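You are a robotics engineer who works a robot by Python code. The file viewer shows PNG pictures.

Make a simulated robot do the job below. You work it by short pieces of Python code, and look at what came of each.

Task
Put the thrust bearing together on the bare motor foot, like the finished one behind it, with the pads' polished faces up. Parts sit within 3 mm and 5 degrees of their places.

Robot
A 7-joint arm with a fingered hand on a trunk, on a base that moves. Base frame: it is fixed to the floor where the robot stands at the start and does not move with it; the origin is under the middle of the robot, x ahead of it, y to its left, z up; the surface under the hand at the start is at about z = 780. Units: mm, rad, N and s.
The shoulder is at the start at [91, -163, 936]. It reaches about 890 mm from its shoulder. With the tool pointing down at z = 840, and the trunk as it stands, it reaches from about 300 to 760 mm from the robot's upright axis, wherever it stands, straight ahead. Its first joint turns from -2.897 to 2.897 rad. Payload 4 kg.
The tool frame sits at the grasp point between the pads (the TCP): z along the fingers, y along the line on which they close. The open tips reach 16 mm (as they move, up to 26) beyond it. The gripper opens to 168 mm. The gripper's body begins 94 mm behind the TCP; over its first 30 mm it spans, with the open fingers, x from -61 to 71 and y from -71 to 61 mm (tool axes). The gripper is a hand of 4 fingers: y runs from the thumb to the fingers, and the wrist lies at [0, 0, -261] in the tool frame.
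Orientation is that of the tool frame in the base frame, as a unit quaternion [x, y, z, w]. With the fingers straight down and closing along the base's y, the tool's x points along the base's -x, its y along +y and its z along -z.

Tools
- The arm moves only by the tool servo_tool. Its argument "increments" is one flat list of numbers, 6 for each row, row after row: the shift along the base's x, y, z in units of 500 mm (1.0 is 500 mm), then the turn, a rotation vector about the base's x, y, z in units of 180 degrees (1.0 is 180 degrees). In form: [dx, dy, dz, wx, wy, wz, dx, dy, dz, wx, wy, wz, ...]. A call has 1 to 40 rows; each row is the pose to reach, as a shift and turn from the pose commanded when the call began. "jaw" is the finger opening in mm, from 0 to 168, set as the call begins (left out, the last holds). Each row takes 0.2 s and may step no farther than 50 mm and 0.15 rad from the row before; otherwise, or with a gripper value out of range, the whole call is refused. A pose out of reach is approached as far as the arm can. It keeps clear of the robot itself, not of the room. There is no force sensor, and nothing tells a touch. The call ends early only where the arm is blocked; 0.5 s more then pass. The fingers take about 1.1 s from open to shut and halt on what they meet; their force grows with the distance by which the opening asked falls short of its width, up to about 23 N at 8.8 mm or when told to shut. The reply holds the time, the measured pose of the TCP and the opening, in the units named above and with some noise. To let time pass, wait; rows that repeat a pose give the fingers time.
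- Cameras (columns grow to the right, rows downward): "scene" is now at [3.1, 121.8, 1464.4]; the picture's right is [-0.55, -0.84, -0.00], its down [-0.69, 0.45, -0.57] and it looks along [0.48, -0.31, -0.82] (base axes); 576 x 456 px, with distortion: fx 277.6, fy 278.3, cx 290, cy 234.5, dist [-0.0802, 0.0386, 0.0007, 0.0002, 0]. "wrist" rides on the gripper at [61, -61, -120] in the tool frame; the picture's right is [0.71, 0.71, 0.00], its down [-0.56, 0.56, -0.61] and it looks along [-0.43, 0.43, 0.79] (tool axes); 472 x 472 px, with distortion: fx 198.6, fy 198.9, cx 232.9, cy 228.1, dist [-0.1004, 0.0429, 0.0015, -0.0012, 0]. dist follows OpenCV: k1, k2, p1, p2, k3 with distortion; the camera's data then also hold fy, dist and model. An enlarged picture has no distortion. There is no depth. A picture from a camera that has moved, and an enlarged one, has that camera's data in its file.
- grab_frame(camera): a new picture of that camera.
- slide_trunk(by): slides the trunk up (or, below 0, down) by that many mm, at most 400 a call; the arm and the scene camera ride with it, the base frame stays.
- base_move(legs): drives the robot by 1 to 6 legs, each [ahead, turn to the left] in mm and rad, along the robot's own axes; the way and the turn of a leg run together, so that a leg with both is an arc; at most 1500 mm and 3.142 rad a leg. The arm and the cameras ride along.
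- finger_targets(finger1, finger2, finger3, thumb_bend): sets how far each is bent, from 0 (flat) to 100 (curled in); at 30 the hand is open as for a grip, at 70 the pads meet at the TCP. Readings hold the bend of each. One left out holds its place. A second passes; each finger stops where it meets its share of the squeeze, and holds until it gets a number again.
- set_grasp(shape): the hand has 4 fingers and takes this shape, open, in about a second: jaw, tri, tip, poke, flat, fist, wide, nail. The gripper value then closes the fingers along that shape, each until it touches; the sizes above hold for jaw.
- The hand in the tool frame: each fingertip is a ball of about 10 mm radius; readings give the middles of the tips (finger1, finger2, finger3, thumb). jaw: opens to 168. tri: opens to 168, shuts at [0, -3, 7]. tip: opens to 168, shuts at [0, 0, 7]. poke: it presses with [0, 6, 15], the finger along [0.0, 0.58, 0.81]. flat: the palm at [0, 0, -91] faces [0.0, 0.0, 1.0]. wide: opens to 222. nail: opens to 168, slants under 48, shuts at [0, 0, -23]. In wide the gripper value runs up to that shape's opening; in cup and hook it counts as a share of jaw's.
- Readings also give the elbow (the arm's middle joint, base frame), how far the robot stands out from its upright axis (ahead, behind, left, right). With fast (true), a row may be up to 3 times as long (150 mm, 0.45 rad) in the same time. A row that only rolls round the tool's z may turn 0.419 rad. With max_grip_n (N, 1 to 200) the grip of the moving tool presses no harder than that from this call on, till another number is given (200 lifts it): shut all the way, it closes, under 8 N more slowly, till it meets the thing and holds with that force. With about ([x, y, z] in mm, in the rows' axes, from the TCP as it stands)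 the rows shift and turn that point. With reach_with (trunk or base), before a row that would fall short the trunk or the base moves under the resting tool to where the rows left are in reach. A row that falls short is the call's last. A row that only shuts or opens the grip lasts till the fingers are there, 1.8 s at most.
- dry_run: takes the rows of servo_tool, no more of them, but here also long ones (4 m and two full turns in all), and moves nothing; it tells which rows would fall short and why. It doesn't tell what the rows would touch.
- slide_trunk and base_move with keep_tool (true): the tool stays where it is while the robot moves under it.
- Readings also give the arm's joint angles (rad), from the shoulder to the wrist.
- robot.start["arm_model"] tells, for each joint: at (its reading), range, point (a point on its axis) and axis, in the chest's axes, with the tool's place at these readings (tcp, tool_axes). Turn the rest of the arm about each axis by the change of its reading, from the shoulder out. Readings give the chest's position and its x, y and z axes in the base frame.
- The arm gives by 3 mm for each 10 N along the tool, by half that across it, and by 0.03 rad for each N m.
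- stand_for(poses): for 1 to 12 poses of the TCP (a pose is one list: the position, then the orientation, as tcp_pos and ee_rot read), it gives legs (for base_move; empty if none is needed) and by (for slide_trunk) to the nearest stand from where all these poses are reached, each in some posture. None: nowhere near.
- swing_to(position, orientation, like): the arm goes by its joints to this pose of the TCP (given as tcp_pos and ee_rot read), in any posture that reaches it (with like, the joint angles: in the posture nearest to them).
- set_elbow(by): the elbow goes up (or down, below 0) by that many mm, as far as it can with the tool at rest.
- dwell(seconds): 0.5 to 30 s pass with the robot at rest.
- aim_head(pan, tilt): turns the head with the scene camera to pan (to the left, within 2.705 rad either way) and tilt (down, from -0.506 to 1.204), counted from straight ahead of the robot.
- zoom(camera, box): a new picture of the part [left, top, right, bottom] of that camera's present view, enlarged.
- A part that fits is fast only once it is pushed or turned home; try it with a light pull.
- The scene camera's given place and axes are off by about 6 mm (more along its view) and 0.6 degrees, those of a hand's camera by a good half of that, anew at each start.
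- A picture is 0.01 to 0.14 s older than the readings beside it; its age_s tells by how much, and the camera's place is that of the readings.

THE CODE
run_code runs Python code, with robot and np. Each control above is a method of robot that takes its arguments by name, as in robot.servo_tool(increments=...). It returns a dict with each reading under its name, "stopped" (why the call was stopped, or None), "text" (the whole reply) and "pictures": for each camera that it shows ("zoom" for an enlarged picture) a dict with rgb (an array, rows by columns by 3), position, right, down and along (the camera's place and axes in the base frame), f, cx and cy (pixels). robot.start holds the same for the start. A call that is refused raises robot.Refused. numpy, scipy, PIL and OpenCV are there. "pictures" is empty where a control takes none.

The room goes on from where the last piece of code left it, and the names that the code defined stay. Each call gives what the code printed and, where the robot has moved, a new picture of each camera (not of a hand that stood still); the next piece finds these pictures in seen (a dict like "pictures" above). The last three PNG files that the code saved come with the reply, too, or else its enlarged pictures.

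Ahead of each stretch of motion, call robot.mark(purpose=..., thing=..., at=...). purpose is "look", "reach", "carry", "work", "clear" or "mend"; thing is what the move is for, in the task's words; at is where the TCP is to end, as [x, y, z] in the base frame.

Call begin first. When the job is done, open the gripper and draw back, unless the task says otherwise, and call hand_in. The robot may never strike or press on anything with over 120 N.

Request:
begin()

```text
The code runs in /workdir/runs/start0.
time_s: 0.0
tcp_pos: [282.5, -264.2, 1024.9]
ee_rot: [0.0, 1.0, 0.0, 0.0]
finger_gap: 167.9
shape: jaw
bend: [30.0, 30.0, 30.0, 30.0]
fingertips: [[93.4, 0.1, 7.8], [0.0, 92.4, 6.5], [-93.5, -0.1, 6.9], [0.5, -92.9, 6.5]]
joint angles: [1.386, -0.902, -0.408, 2.063, -0.003, 1.489, -2.051]
elbow: [25.8, -129.2, 1270.6]
trunk travel left (down, up): [-500.0, 90.0]
robot x, y, heading: [-3.4, 3.3, -0.003]
stands out: [388.0, 255.0, 267.0, 369.0]
chest position: [-1.2, -0.9, 1019.2]
chest axes: [[1.0, 0.0, 0.0], [0.0, 1.0, 0.0], [0.0, 0.0, 1.0]]
head pan, tilt: [-0.578, 0.962]
at 0 s; pictures: scene, wrist
```

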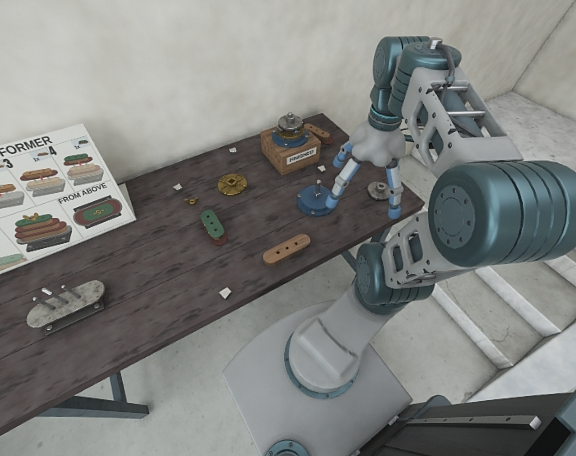

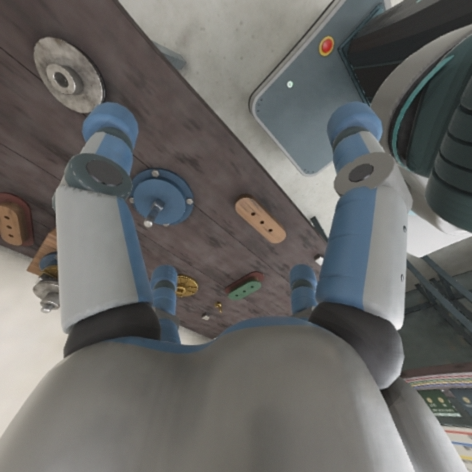

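```python
from PIL import Image
import cv2
print(robot.start.keys())
for k,v in robot.start['pictures'].items():
    print(k,{a:b for a,b in v.items() if a!='rgb'})
print(robot.start['arm_model'])
def save(p,name,scale=1):
    im=Image.fromarray(np.asarray(p['rgb']).astype(np.uint8))
    if scale!=1: im=im.resize((int(im.width*scale),int(im.height*scale)),Image.LANCZOS)
    im.save(name)
Z={}
for n,b in dict(fin=[250,100,340,175],foot=[275,160,355,230],brass=[165,140,265,220]).items():
    r=robot.zoom(camera='scene',box=b); Z[n]=r['pictures']['zoom']; save(Z[n],n+'.png',1.5)
    print(Z[n]['rgb'].shape,{a:b for a,b in Z[n].items() if a!='rgb'})
```

```text
dict_keys(['stopped', 'text', 'time_s', 'tcp_pos', 'ee_rot', 'finger_gap', 'shape', 'bend', 'fingertips', 'joint angles', 'elbow', 'trunk travel left (down, up)', 'robot x, y, heading', 'stands out', 'chest position', 'chest axes', 'head pan, tilt', 'pictures', 'arm_model'])
scene {'position': array([   3.1,  121.8, 1464.4]), 'right': array([-5.459e-01, -8.379e-01, -1.000e-04]), 'down': array([-0.6868,  0.4475, -0.5728]), 'along': array([ 0.48  , -0.3127, -0.8197]), 'f': 277.6, 'cx': 290.0, 'cy': 234.5, 'fy': 278.3, 'dist': array([-0.0802,  0.0386,  0.0007,  0.0002,  0.    ]), 'model': 'radial', 'age_s': 0.086}
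wrist {'position': array([ 221. , -324.9, 1144.5]), 'right': array([-0.707 ,  0.7072,  0.    ]), 'down': array([0.5575, 0.5572, 0.6154]), 'along': array([ 0.4352,  0.4351, -0.7882]), 'f': 198.6, 'cx': 232.9, 'cy': 228.1, 'fy': 198.9, 'dist': array([-0.1004,  0.0429,  0.0015, -0.0012,  0.    ]), 'model': 'radial', 'age_s': 0.081}
{'at': [1.38632, -0.90321, -0.40876, 2.06263, -0.00384, 1.48789, -2.05006], 'range': [[-2.86234, 2.86234], [-2.35619, 2.35619], [-1.46608, 2.05949], [0.03491, 2.56563], [-1.46608, 1.46608], [-2.00713, 2.00713], [-3.00197, 3.00197]], 'point': [[60.0, 0.0, -162.7], [90.5, -163.1, -82.7], [90.5, -163.1, -2.9], [27.4, -130.0, 252.0], [216.7, -229.3, 270.3], [282.9, -263.7, 264.1], [282.9, -263.7, 194.1]], 'axis': [[0.0, 0.0, -1.0], [0.0, 0.0, -1.0], [0.4646, 0.8855, -0.0001], [0.4646, 0.8855, -0.0001], [-0.0734, 0.0385, -0.9966], [0.4612, 0.8873, 0.0003], [0.0, 0.0003, -1.0]], 'slides': [False, False, False, False, False, False, False], 'tcp': [282.9, -263.7, 3.3], 'tool_axes': [[-1.0, 0.0, 0.0], [0.0, 1.0, 0.0003], [0.0, 0.0003, -1.0]]}
(454, 576, 3) {'position': array([   3.1,  121.8, 1464.4]), 'right': array([-5.459e-01, -8.379e-01, -1.000e-04]), 'down': array([-0.6868,  0.4475, -0.5728]), 'along': array([ 0.48  , -0.3127, -0.8197]), 'f': 1631.4, 'cx': 257.8, 'cy': 804.7, 'age_s': 0.086}
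(454, 576, 3) {'position': array([   3.1,  121.8, 1464.4]), 'right': array([-5.459e-01, -8.379e-01, -1.000e-04]), 'down': array([-0.6868,  0.4475, -0.5728]), 'along': array([ 0.48  , -0.3127, -0.8197]), 'f': 1787.8, 'cx': 124.9, 'cy': 483.3, 'age_s': 0.086}
(454, 576, 3) {'position': array([   3.1,  121.8, 1464.4]), 'right': array([-5.459e-01, -8.379e-01, -1.000e-04]), 'down': array([-0.6868,  0.4475, -0.5728]), 'along': array([ 0.48  , -0.3127, -0.8197]), 'f': 1536.5, 'cx': 711.3, 'cy': 534.5, 'age_s': 0.086}
at 0 s; pictures: fin.png, foot.png, brass.png
```

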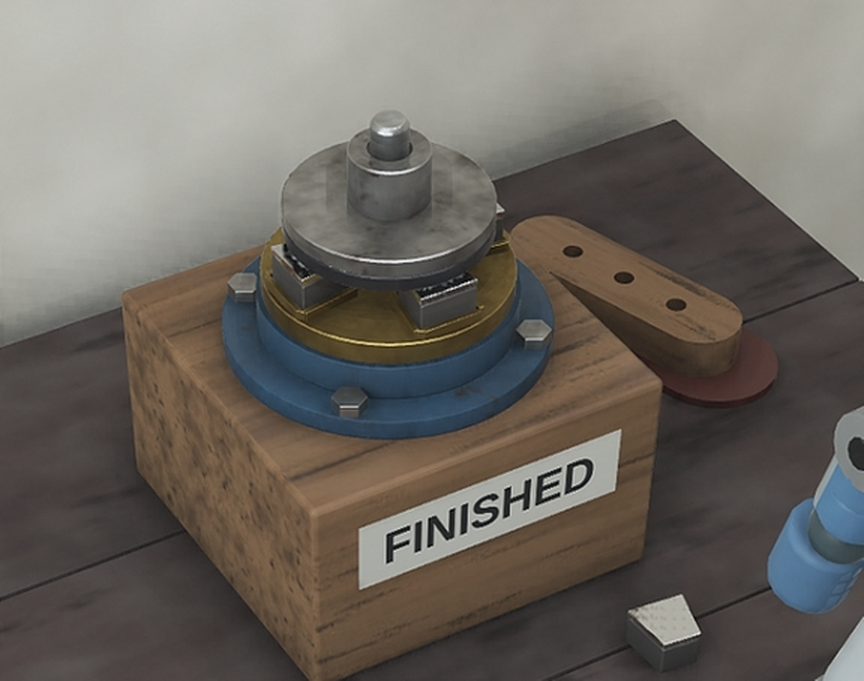

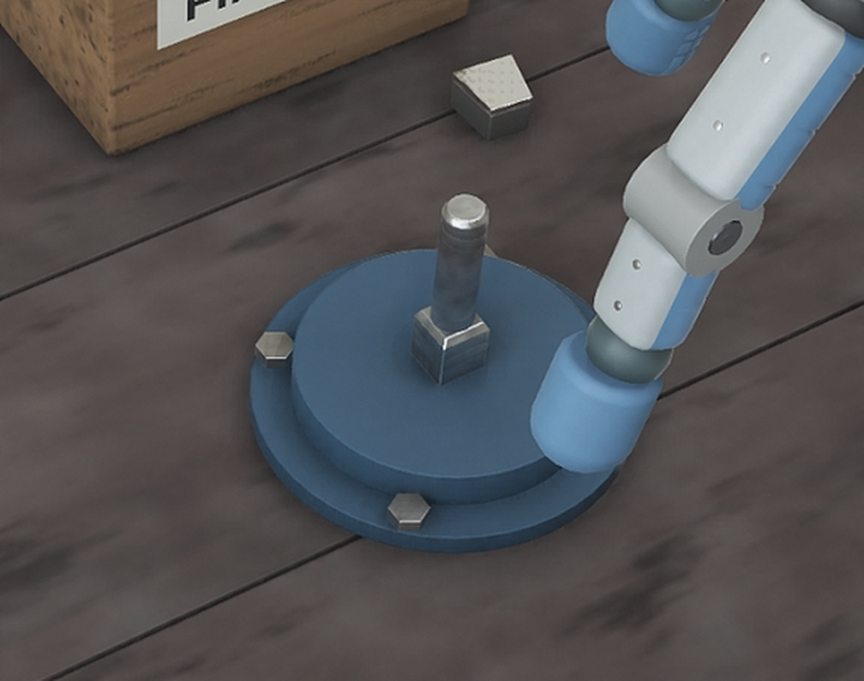

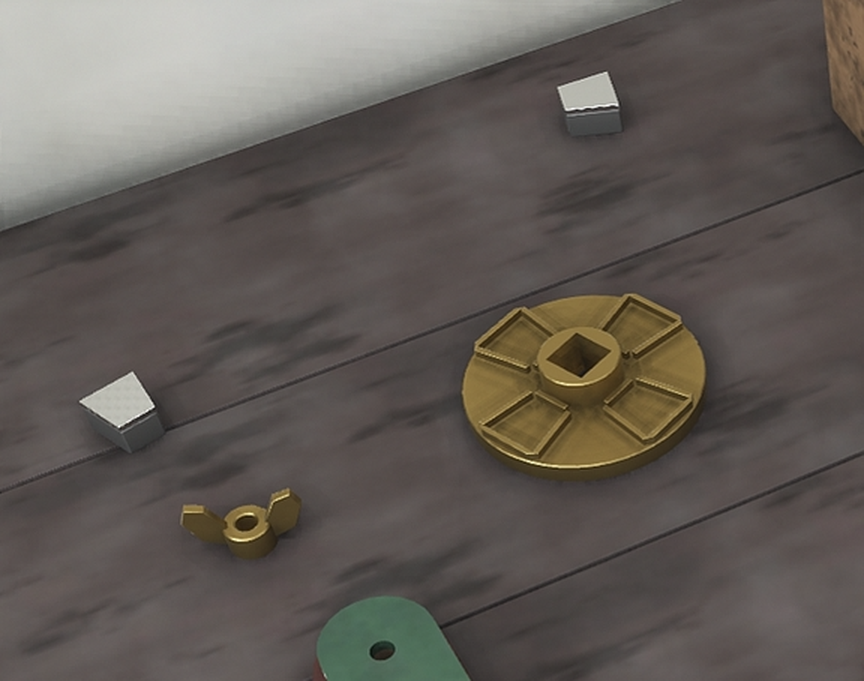

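```python
for n,b in dict(run=[350,165,410,215],pad4=[200,270,250,310],poster=[0,115,150,280]).items():
    r=robot.zoom(camera='scene',box=b); Z[n]=r['pictures']['zoom']; save(Z[n],n+'.png',1.5)
```

```text
at 0 s; pictures: run.png, pad4.png, poster.png
```

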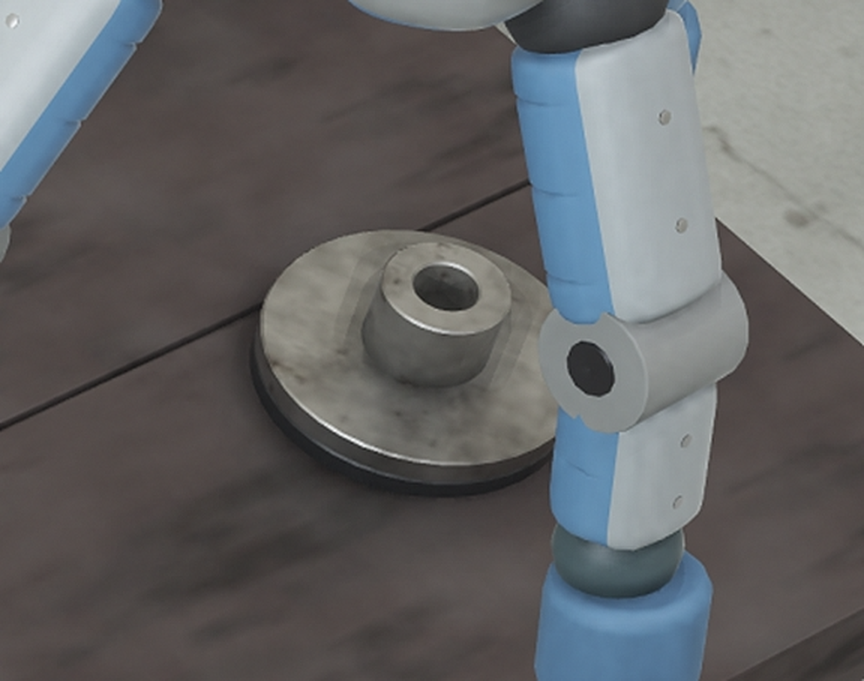

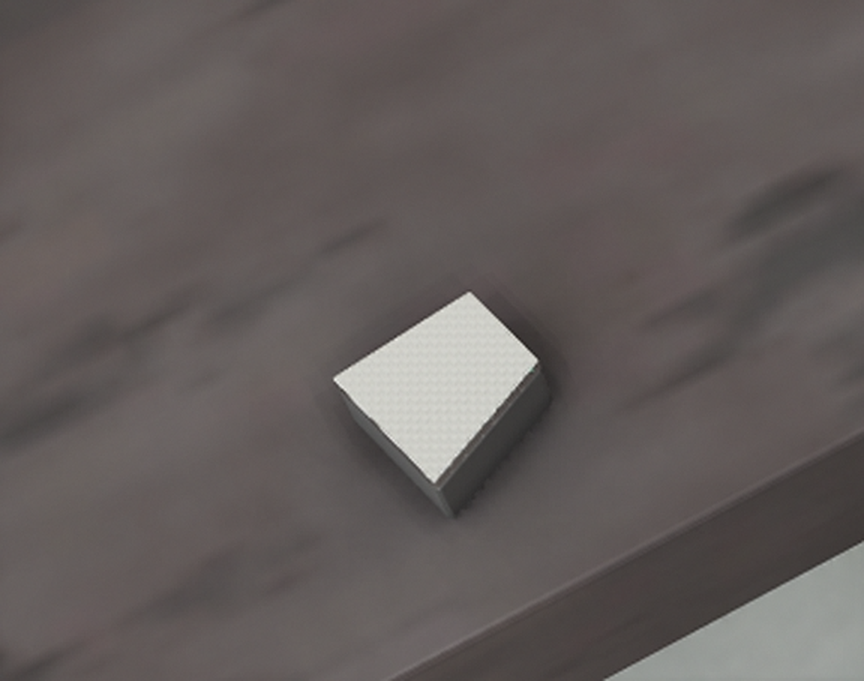

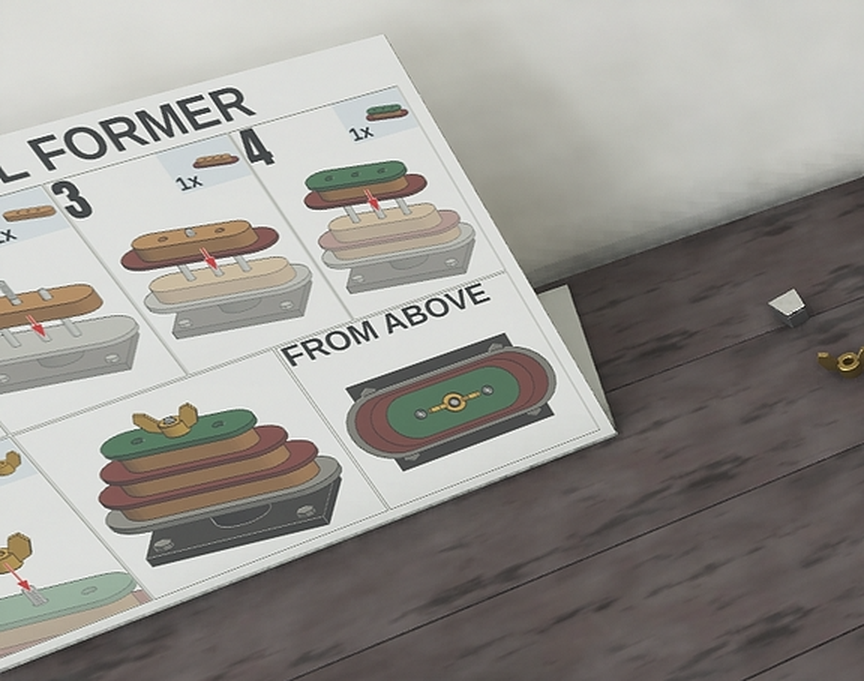

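```python
for n,b in dict(wrun=[20,25,120,125],wfoot=[115,155,205,245],wfin=[10,230,100,320]).items():
    r=robot.zoom(camera='wrist',box=b); Z[n]=r['pictures']['zoom']; save(Z[n],n+'.png',1.8)
```

```text
at 0 s; pictures: wrun.png, wfoot.png, wfin.png
```

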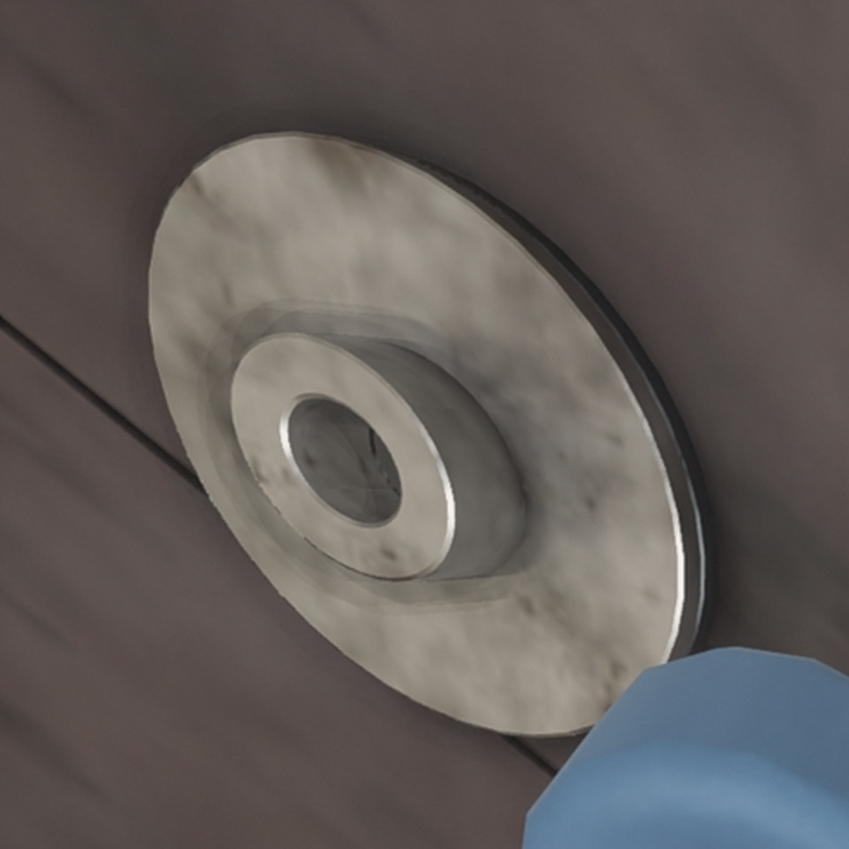

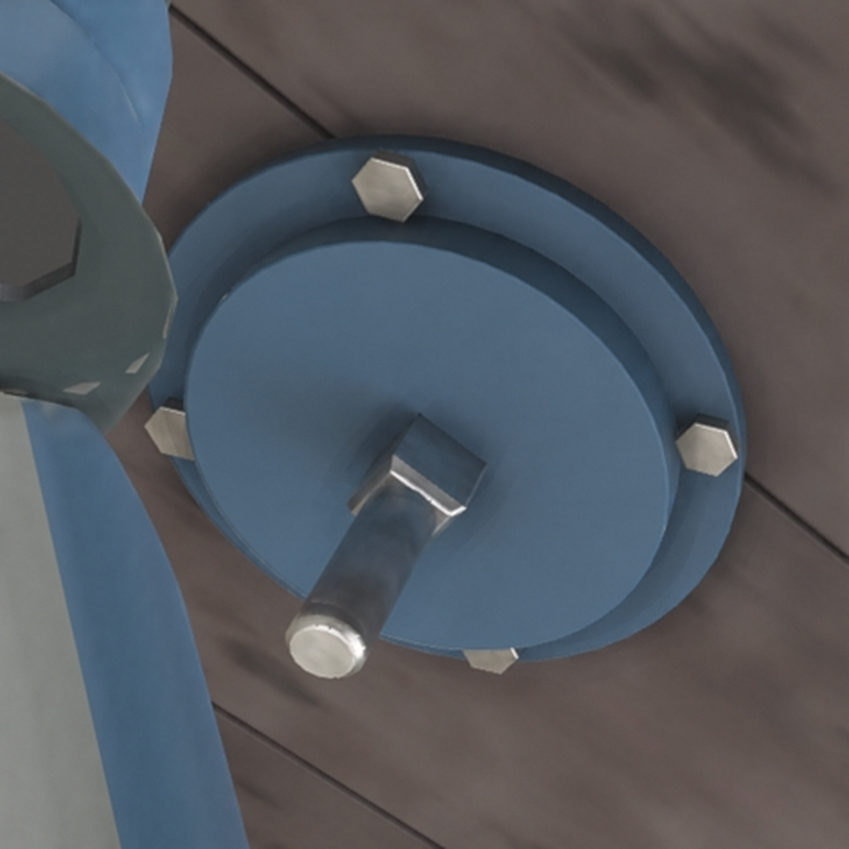

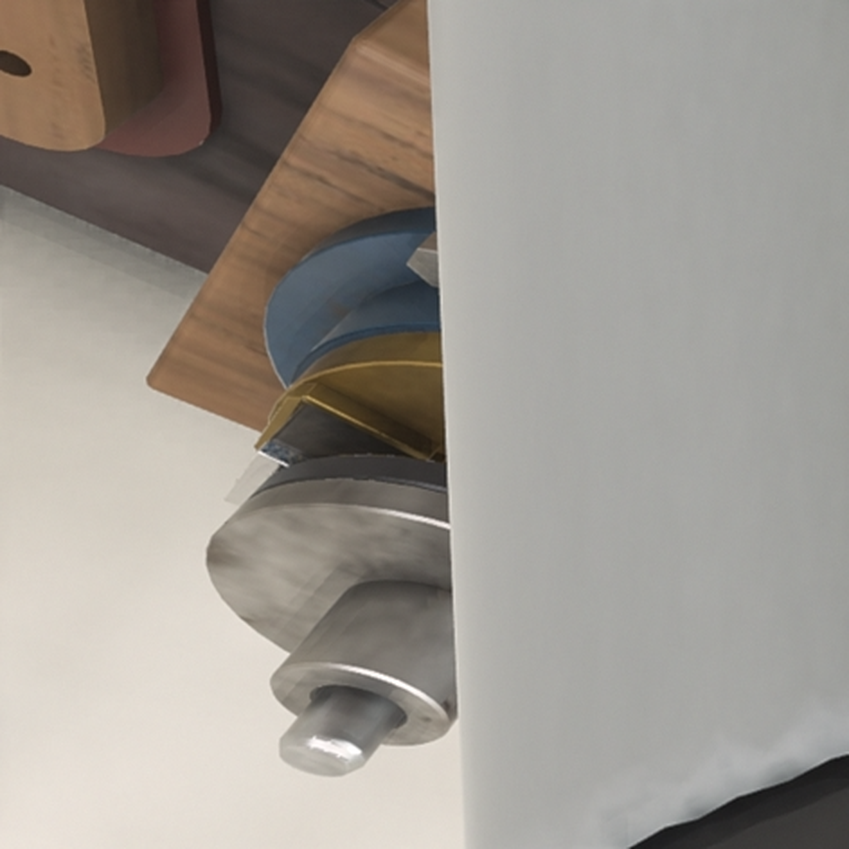

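```python
for n,b in dict(pad1=[302,153,342,185],pad2=[213,134,253,166],pad3=[158,171,198,203]).items():
    r=robot.zoom(camera='scene',box=b); Z[n]=r['pictures']['zoom']; save(Z[n],n+'.png',1.5)
```

```text
at 0 s; pictures: pad1.png, pad2.png, pad3.png
```

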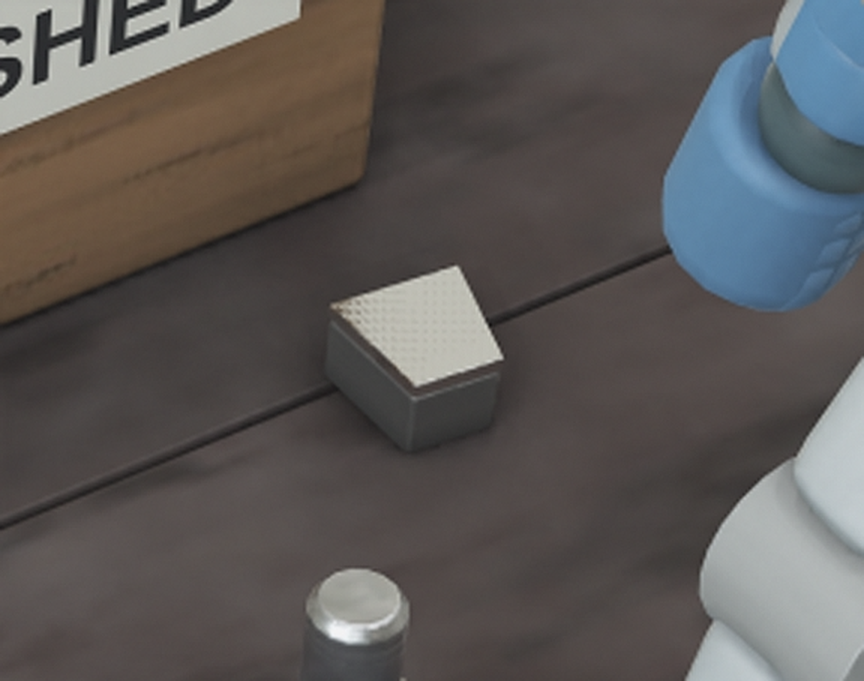

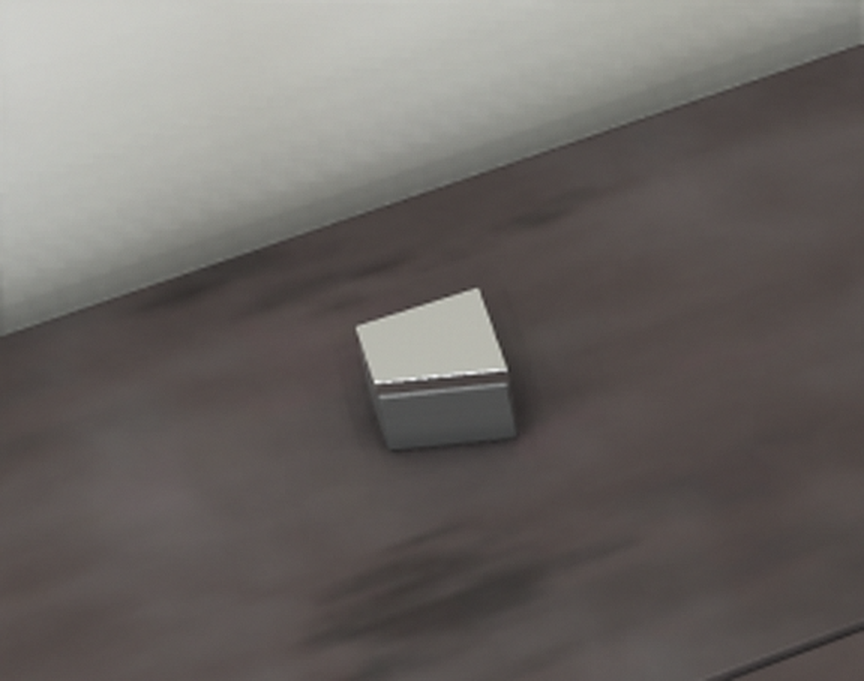

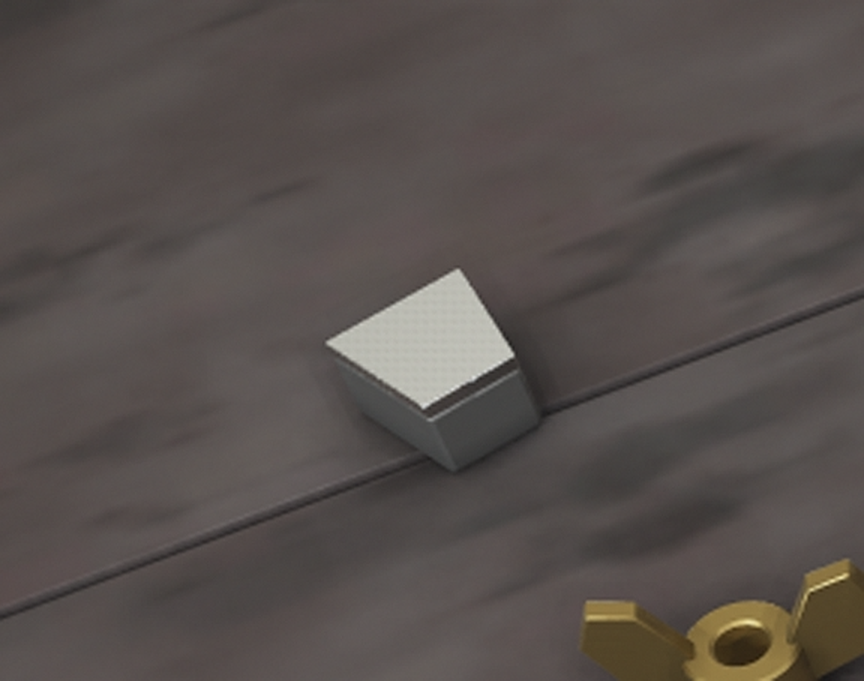

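```python
for n,b in dict(fin2=[266,108,316,150],car=[210,168,256,202],foot2=[291,174,343,220]).items():
    r=robot.zoom(camera='scene',box=b); Z[n]=r['pictures']['zoom']; save(Z[n],n+'.png',2)
```

```text
at 0 s; pictures: fin2.png, car.png, foot2.png
```

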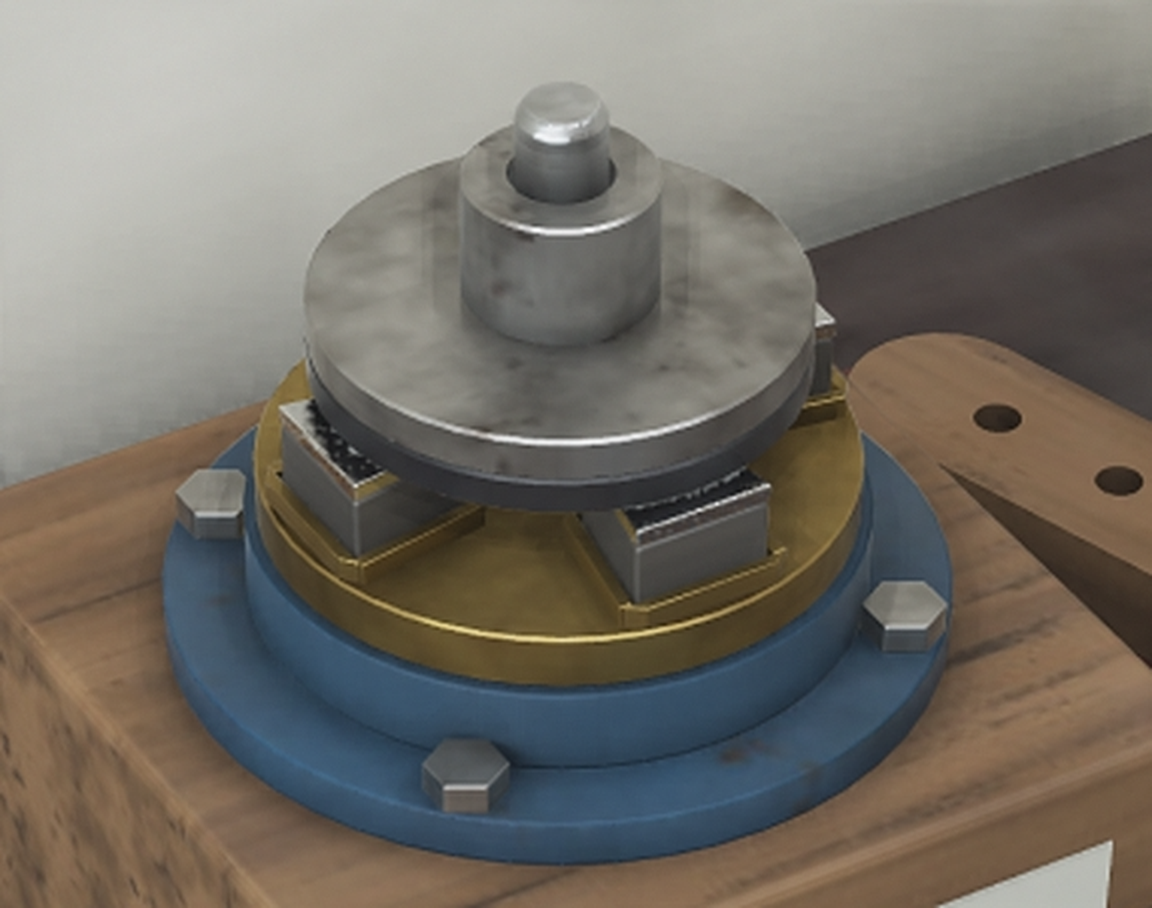

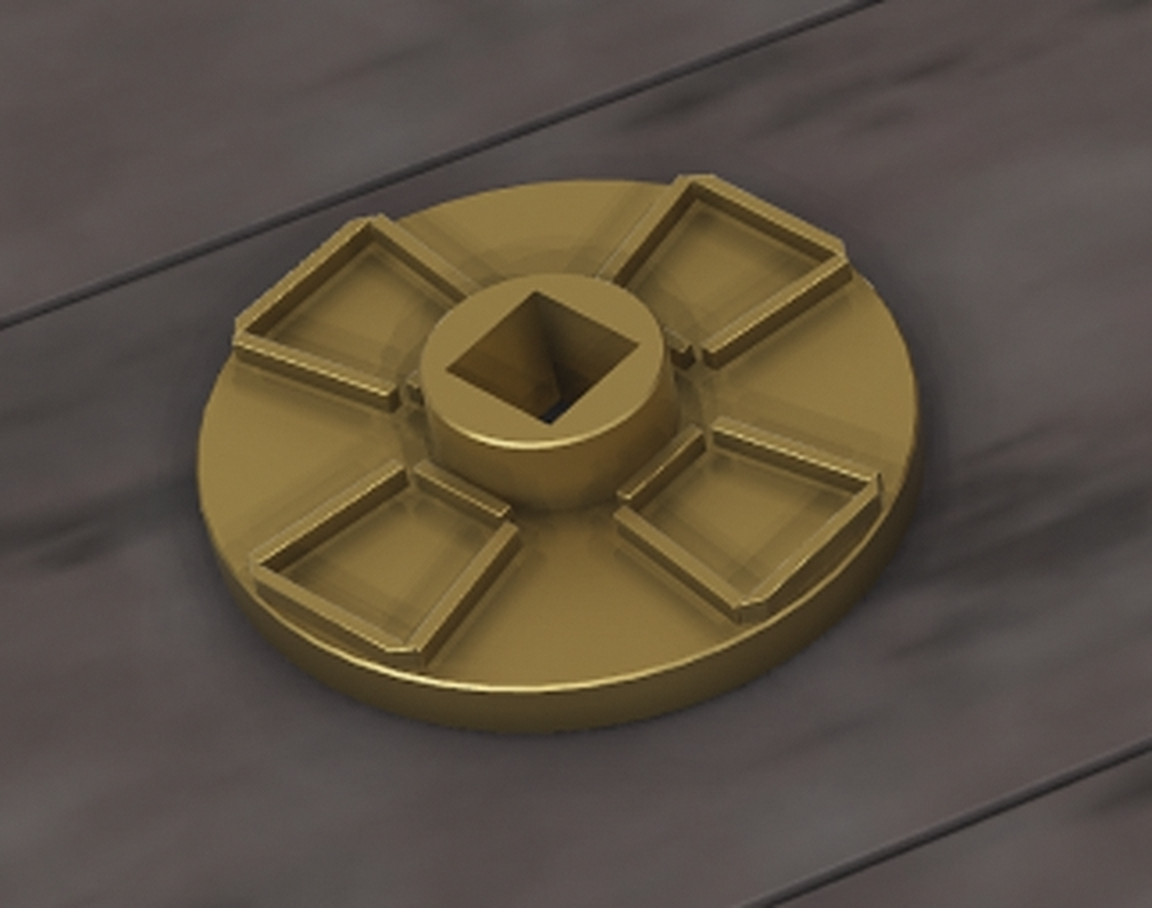

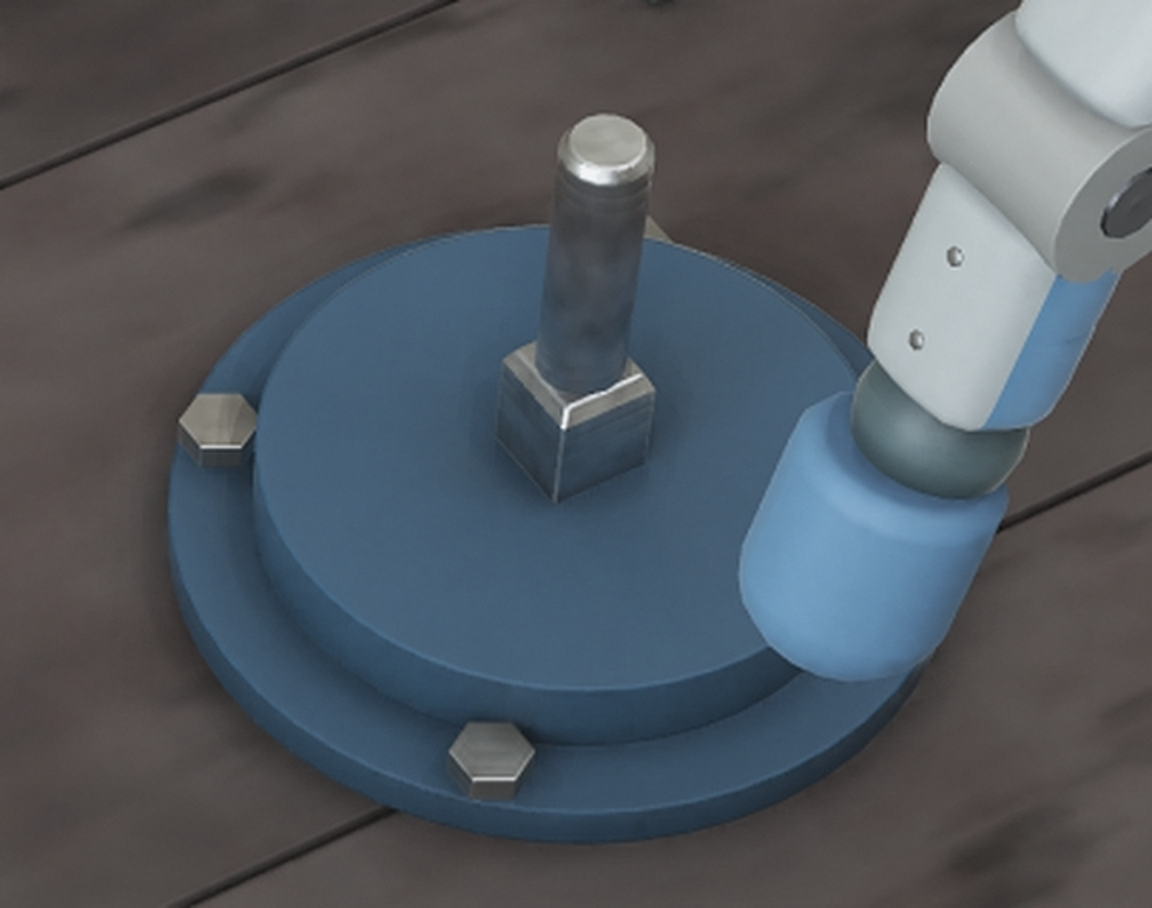

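```python
from scipy.spatial.transform import Rotation as Rot
from scipy.optimize import least_squares
np.set_printoptions(precision=2,suppress=True,linewidth=160)
def ray(p,u,v,s=1):
    u=(u+0.5)/s-0.5; v=(v+0.5)/s-0.5
    fy=p.get('fy',p['f'])
    x=(u-p['cx'])/p['f']; y=(v-p['cy'])/fy
    if 'dist' in p and p['dist'] is not None:
        K=np.array([[p['f'],0,p['cx']],[0,fy,p['cy']],[0,0,1]])
        x,y=cv2.undistortPoints(np.array([[[u,v]]],float),K,np.array(p['dist'],float))[0,0]
    d=x*np.array(p['right'])+y*np.array(p['down'])+np.array(p['along'])
    return np.array(p['position'],float),d/np.linalg.norm(d)
def onz(p,u,v,z,s=1):
    o,d=ray(p,u,v,s); return o+d*(z-o[2])/d[2]
def proj(p,X,s=1):
    X=np.atleast_2d(X)-np.array(p['position'])
    x=X@p['right']/(X@p['along']); y=X@p['down']/(X@p['along'])
    if 'dist' in p and p['dist'] is not None:
        k1,k2,p1,p2,k3=p['dist']; r2=x*x+y*y; c=1+k1*r2+k2*r2**2+k3*r2**3
        x,y=x*c+2*p1*x*y+p2*(r2+2*x*x), y*c+p1*(r2+2*y*y)+2*p2*x*y
    uv=np.stack([x*p['f']+p['cx'],y*p.get('fy',p['f'])+p['cy']],1)
    return (uv+0.5)*s-0.5
def tri(rays):
    A=np.zeros((3,3));b=np.zeros(3)
    for o,d in rays:
        M=np.eye(3)-np.outer(d,d);A+=M;b+=M@o
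    X=np.linalg.solve(A,b)
    return X,[round(float(np.linalg.norm(np.cross(X-o,d))),2) for o,d in rays]
print('post top',tri([ray(Z['foot2'],608,142,2),ray(Z['wfoot'],325,651,1.8)]))
print('bolt A',tri([ray(Z['foot2'],491,750,2),ray(Z['wfoot'],707,448,1.8)]))
print('bolt B',tri([ray(Z['foot2'],218,420,2),ray(Z['wfoot'],491,652,1.8)]))
print('runner hole',tri([ray(Z['run'],446,287,1.5),ray(Z['wrun'],341,459,1.8)]))
print('fin top',tri([ray(Z['fin2'],562,105,2),ray(Z['wfin'],322,758,1.8)]))
print('sq corner base',tri([ray(Z['foot2'],556,502,2),ray(Z['wfoot'],487,464,1.8)]))
for n,b in dict(wcar=[160,262,210,312],wpad4=[298,240,338,280],wpad3=[190,296,230,336]).items():
    r=robot.zoom(camera='wrist',box=b); Z[n]=r['pictures']['zoom']; save(Z[n],n+'.png',1.8)
```

```text
post top (array([ 469.55, -285.58,  870.71]), [0.97, 0.97])
bolt A (array([ 430.48, -242.39,  790.97]), [0.22, 0.22])
bolt B (array([ 512.9 , -245.26,  792.61]), [0.4, 0.4])
runner hole (array([ 396.6 , -505.02,  792.94]), [0.78, 0.78])
fin top (array([ 698.89, -333.26,  964.68]), [1.47, 1.47])
sq corner base (array([ 461.96, -276.93,  800.54]), [0.52, 0.52])
at 0 s; pictures: wcar.png, wpad4.png, wpad3.png
```

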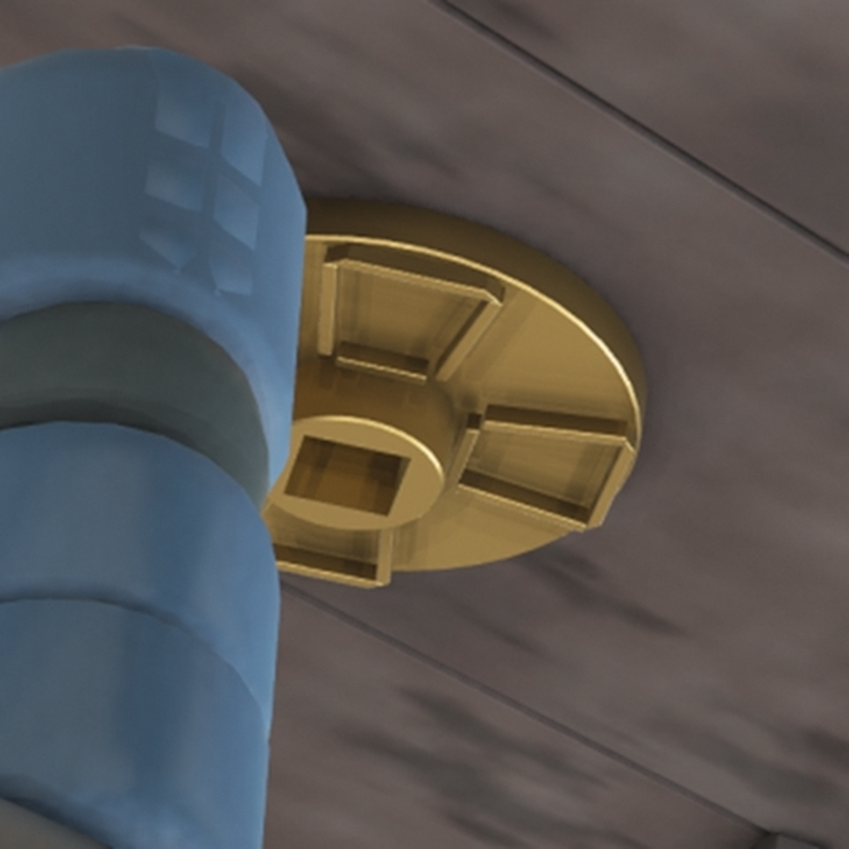

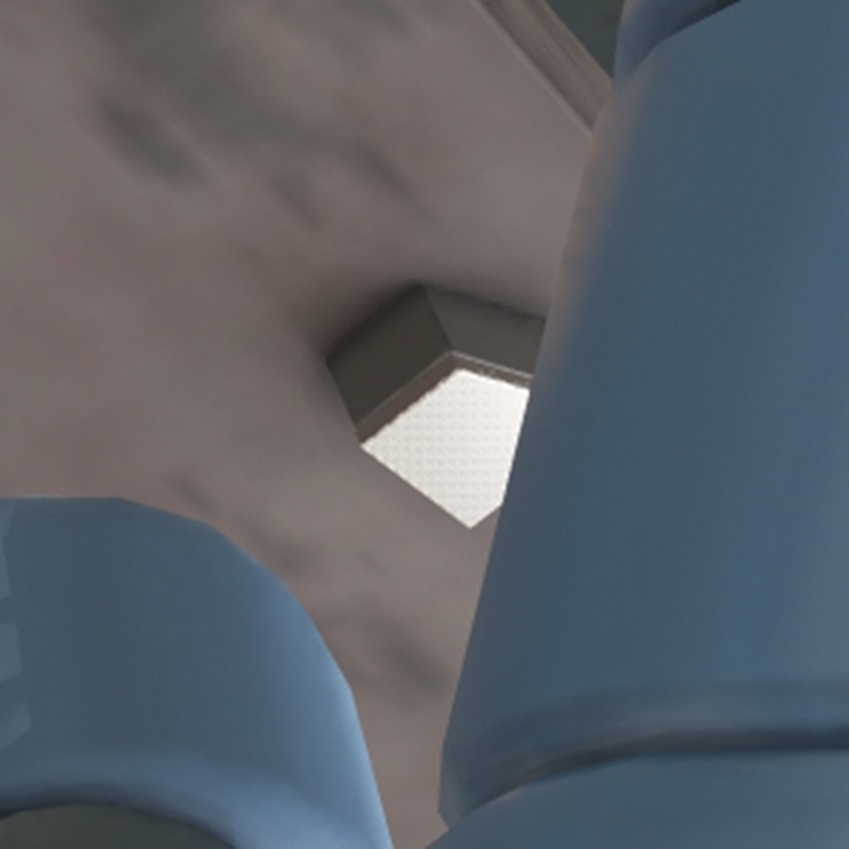

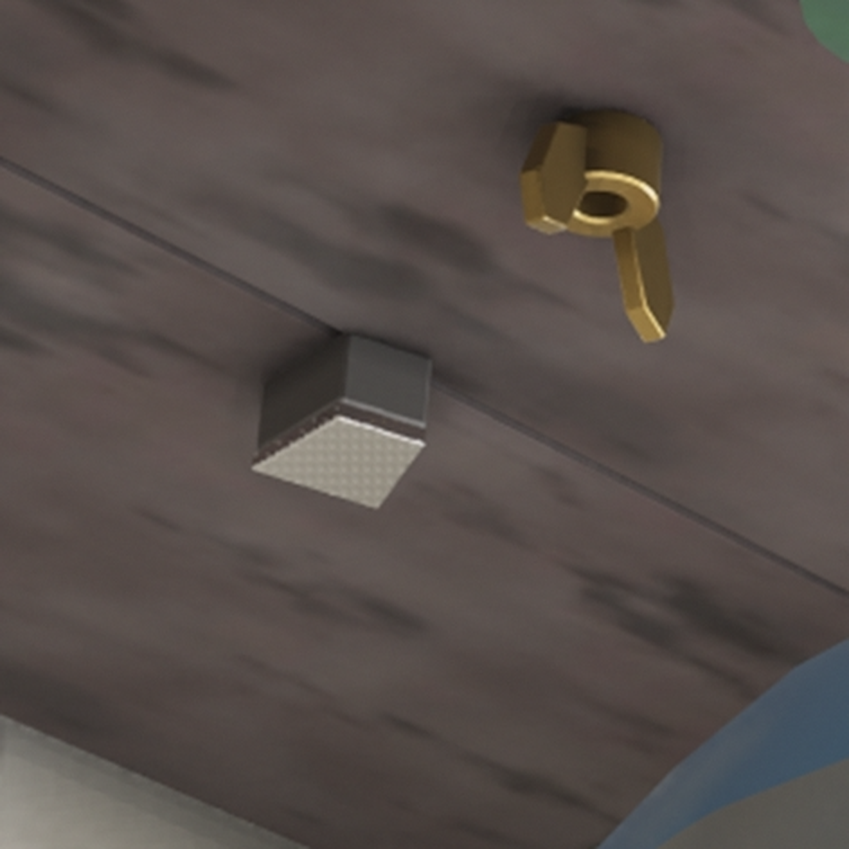

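```python
padpx=dict(pad1=[(331,305),(458,265),(504,358),(416,388)],pad2=[(356,327),(479,288),(507,371),(375,383)],
 pad3=[(326,343),(459,268),(514,355),(423,408)],pad4=[(334,379),(470,292),(538,361),(436,483)])
padbot=dict(pad1=((416,388),(411,453)),pad2=((375,383),(389,450)),pad3=((423,408),(455,473)),pad4=((436,483),(454,519)))
for n in padpx:
    B=onz(Z[n],*padbot[n][1],780,1.5); o,d=ray(Z[n],*padbot[n][0],1.5)
    T,_=tri([(o,d),(B,np.array([0,0,1.]))]); 
    P=np.array([onz(Z[n],u,v,796,1.5) for u,v in padpx[n]])
    print(n,'h',T[2]-780,'c',P.mean(0),'sides',np.linalg.norm(np.roll(P,-1,0)-P,axis=1));print(P[:,:2].tolist())
print('pad3 tri',tri([ray(Z['pad3'],326,343,1.5),ray(Z['wpad3'],377,508,1.8)]),tri([ray(Z['pad3'],459,268,1.5),ray(Z['wpad3'],252,467,1.8)]),tri([ray(Z['pad3'],514,355,1.5),ray(Z['wpad3'],338,416,1.8)]),tri([ray(Z['pad3'],423,408,1.5),ray(Z['wpad3'],424,443,1.8)]))
print('pad4 tri',tri([ray(Z['pad4'],334,379,1.5),ray(Z['wpad4'],470,528,1.8)]),tri([ray(Z['pad4'],470,292,1.5),ray(Z['wpad4'],361,445,1.8)]),tri([ray(Z['pad4'],538,361,1.5),ray(Z['wpad4'],461,369,1.8)]))
sq=[(444,370),(535,291),(640,345),(549,425)]
wsq=[(388,517),(285,493),(304,435),(411,458)]
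for a,b in zip(sq,wsq): print('sq',tri([ray(Z['car'],*a,2),ray(Z['wcar'],*b,1.8)]))
S=np.array([onz(Z['car'],u,v,803,2) for u,v in sq]);print(S,S.mean(0),np.linalg.norm(np.roll(S,-1,0)-S,axis=1))
```

```text
pad1 h 14.410584965493626 c [ 572.21 -383.89  796.  ] sides [24.3  23.86 16.89 24.19]
[[585.779301814214, -373.7930391975285], [582.0581337175637, -397.8066271015626], [559.3988483005389, -390.3463937695172], [561.5928719173739, -373.59632434315256]]
pad2 h 14.968532303355232 c [ 839.11 -164.37  796.  ] sides [23.92 24.81 23.73 16.68]
[[850.2585049529946, -155.0634107303958], [848.0449391218913, -178.8759750103627], [824.0627000419837, -172.52337892074132], [834.0778318215101, -151.00833803599716]]
pad3 h 15.058944627146616 c [766.91  78.72 796.  ] sides [24.47 23.88 16.76 23.98]
[[776.1776864852545, 92.89036179648676], [780.8511232935367, 68.87371131601603], [756.9770661807098, 68.35580958995703], [753.6163262750687, 84.77831257132776]]
pad4 h 14.472168952048037 c [333.07 105.35 796.  ] sides [23.8  16.52 23.6  24.51]
[[342.2047872747238, 119.62942995051642], [343.87756528006184, 95.89075607212773], [327.7911163962223, 92.11485777436475], [318.4051891787881, 113.77057905199233]]
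pad3 tri (array([767.97,  93.43, 801.54]), [1.2, 1.2]) (array([773.01,  69.63, 801.15]), [1.24, 1.24]) (array([749.52,  69.08, 801.07]), [1.18, 1.18]) (array([746.27,  85.35, 800.97]), [1.2, 1.2])
pad4 tri (array([337.98, 119.37, 799.4 ]), [2.25, 2.25]) (array([339.92,  95.77, 798.86]), [2.24, 2.24]) (array([323.69,  91.97, 799.09]), [2.36, 2.36])
sq (array([685.25, -71.87, 805.81]), [0.12, 0.12])
sq (array([692.38, -89.  , 805.7 ]), [0.15, 0.15])
sq (array([675.68, -96.53, 805.48]), [0.1, 0.1])
sq (array([668.39, -79.28, 805.46]), [0.12, 0.12])
[[688.33 -72.75 803.  ]
 [695.41 -89.94 803.  ]
 [678.08 -97.31 803.  ]
 [671.04 -80.08 803.  ]] [683.22 -85.02 803.  ] [18.59 18.83 18.61 18.79]
at 0 s; pictures: none, as the robot has not moved
```

```python
R0=Rot.from_quat([0,1,0,0])
def ori(yaw): return Rot.from_euler('z',yaw,degrees=True)*R0   # yaw 0: pinch along base y
def pose(p,yaw): return list(map(float,p))+ori(yaw).as_quat().tolist()
poses=[pose([680,-85,810],-22),pose([470,-285,900],-47),pose([568,-383,802],-9),pose([833,-164,802],-105),pose([833,-164,880],-105),pose([762,79,802],10),pose([330,105,802],104),pose([395,-500,812],0),pose([440,-285,830],178)]
print(robot.stand_for(poses=poses)['text'])
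for p in poses: print(p[:3],robot.stand_for(poses=[p])['text'])
sc=robot.start['pictures']['scene']
for uv in [(223,372),(250,345),(305,308),(411,402),(270,452)]:
    print(uv,[onz(sc,*uv,z).round(0).tolist() for z in (300,780,830)])
for uv in [(0,428),(150,352),(300,272),(423,203)]:
    print('edge',onz(sc,*uv,780))
print('box',[onz(Z['fin'],u,v,780,1.5) for u,v in [(136,468),(645,555)]], onz(Z['foot'],113,154,780,1.5))
B=onz(Z['fin'],645,555,780,1.5);print(tri([ray(Z['fin'],661,384,1.5),(B,np.array([0,0,1.]))]))
```

```text
legs: None
by: None
[680.0, -85.0, 810.0] legs: [[225.0, 0.0]]
by: -200.0
[470.0, -285.0, 900.0] legs: []
by: 0.0
[568.0, -383.0, 802.0] legs: [[75.0, 0.0]]
by: 0.0
[833.0, -164.0, 802.0] legs: [[300.0, 0.0], [0.0, 0.262]]
by: -200.0
[833.0, -164.0, 880.0] legs: [[300.0, 0.0], [0.0, 0.262]]
by: -200.0
[762.0, 79.0, 802.0] legs: [[0.0, 0.464], [335.4, 0.0], [0.0, -0.464]]
by: -200.0
[330.0, 105.0, 802.0] legs: []
by: 0.0
[395.0, -500.0, 812.0] legs: []
by: 0.0
[440.0, -285.0, 830.0] legs: []
by: 0.0
(223, 372) [[285.0, 247.0, 300.0], [169.0, 196.0, 780.0], [157.0, 190.0, 830.0]]
(250, 345) [[318.0, 110.0, 300.0], [188.0, 115.0, 780.0], [174.0, 116.0, 830.0]]
(305, 308) [[324.0, -165.0, 300.0], [192.0, -47.0, 780.0], [178.0, -34.0, 830.0]]
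(411, 402) [[-188.0, -286.0, 300.0], [-109.0, -118.0, 780.0], [-101.0, -100.0, 830.0]]
(270, 452) [[-29.0, 224.0, 300.0], [-16.0, 182.0, 780.0], [-14.0, 177.0, 830.0]]
edge [324.29 626.48 780.  ]
edge [301.11 324.56 780.  ]
edge [283.62 -93.78 780.  ]
edge [ 269.21 -580.14  780.  ]
box [array([ 789.99, -261.31,  780.  ]), array([ 624.38, -412.1 ,  780.  ])] [ 632.35 -255.58  780.  ]
(array([ 624.72, -411.7 ,  864.39]), [0.52, 0.52])
at 0 s; pictures: scene, wrist
```

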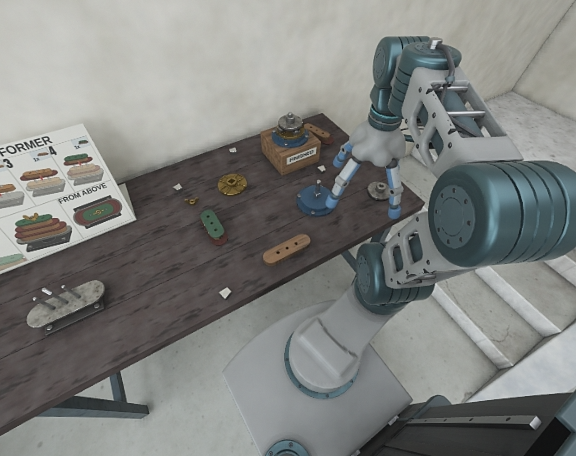

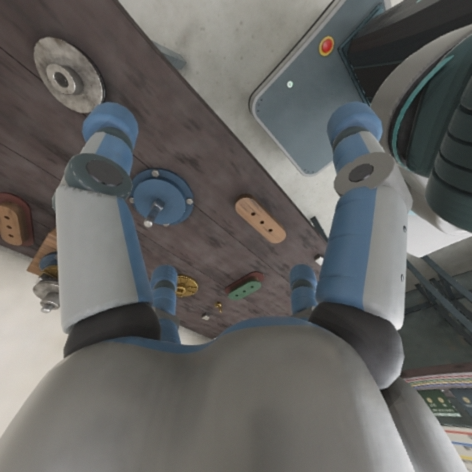

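```python
cur_p=np.array([282.9,-263.7,1024.0]); cur_R=R0
def row(p,R,p0=None,Rr=None):
    p0=cur_p if p0 is None else p0; Rr=cur_R if Rr is None else Rr
    return list((np.array(p)-p0)/500)+list((R*Rr.inv()).as_rotvec()/np.pi)
for p,y in [([680,-85,810],22),([568,-383,802],-9),([833,-164,802],-105),([833,-164,802],75),([762,79,802],10),([330,105,802],104),([330,105,802],-76)]:
    print(p,y,robot.dry_run(increments=row(p,ori(y)))['text'])
```

```text
[680, -85, 810] 22 every row is in reach
fingertips at the last pose, as now bent (base frame): [[594.0, -120.0, 803.0], [645.0, 1.0, 803.0], [766.0, -50.0, 803.0], [715.0, -171.0, 803.0]]
[568, -383, 802] -9 every row is in reach
fingertips at the last pose, as now bent (base frame): [[476.0, -368.0, 795.0], [582.0, -291.0, 795.0], [660.0, -398.0, 795.0], [553.0, -475.0, 795.0]]
[833, -164, 802] -105 would fall short: row 1 (row 1: the arm can't take that pose from this posture; short by 89.0 mm and 0.262 rad; no clear posture reaches the last pose from here; it does with the base 100.0 mm ahead and 0.0 to the left; it does with the tool turned by [0.262, -0.454, 0.0] rad about the base axes; with reach_with the robot looks for a place from which the rows are in reach)
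fingertips at the last pose, as now bent (base frame): [[857.0, -74.0, 795.0], [923.0, -188.0, 795.0], [809.0, -254.0, 795.0], [743.0, -140.0, 795.0]]
[833, -164, 802] 75 would fall short: row 1 (row 1: the arm can't take that pose from this posture; short by 89.0 mm and 0.192 rad; no clear posture reaches the last pose from here; it does with the base 100.0 mm ahead and 0.0 to the left; it does with the tool turned by [0.262, -0.454, 0.0] rad about the base axes; with reach_with the robot looks for a place from which the rows are in reach)
fingertips at the last pose, as now bent (base frame): [[809.0, -254.0, 795.0], [743.0, -140.0, 795.0], [857.0, -74.0, 795.0], [923.0, -188.0, 795.0]]
[762, 79, 802] 10 every row is in reach
fingertips at the last pose, as now bent (base frame): [[670.0, 63.0, 795.0], [746.0, 171.0, 795.0], [854.0, 95.0, 795.0], [778.0, -13.0, 795.0]]
[330, 105, 802] 104 every row is in reach
fingertips at the last pose, as now bent (base frame): [[352.0, 15.0, 795.0], [240.0, 83.0, 795.0], [307.0, 195.0, 795.0], [420.0, 128.0, 795.0]]
[330, 105, 802] -76 every row is in reach
fingertips at the last pose, as now bent (base frame): [[307.0, 195.0, 795.0], [420.0, 128.0, 795.0], [352.0, 15.0, 795.0], [240.0, 83.0, 795.0]]
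at 0 s; pictures: scene, wrist
```

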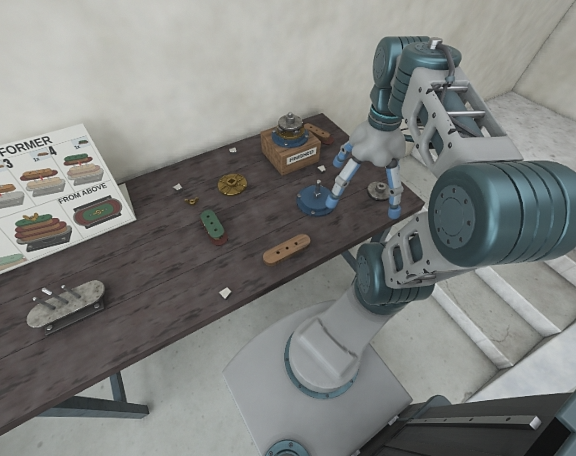

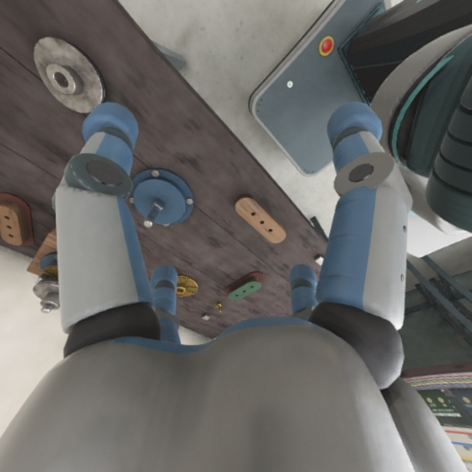

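```python
save(robot.start['pictures']['wrist'],'w0.png',2)
r=robot.zoom(camera='wrist',box=[230,0,472,242]);Z['wbase']=r['pictures']['zoom'];save(Z['wbase'],'wbase.png',2)
r=robot.zoom(camera='scene',box=[190,240,460,456]);Z['sbase']=r['pictures']['zoom'];save(Z['sbase'],'sbase.png',1.6)
```

```text
at 0 s; pictures: w0.png, wbase.png, sbase.png
```

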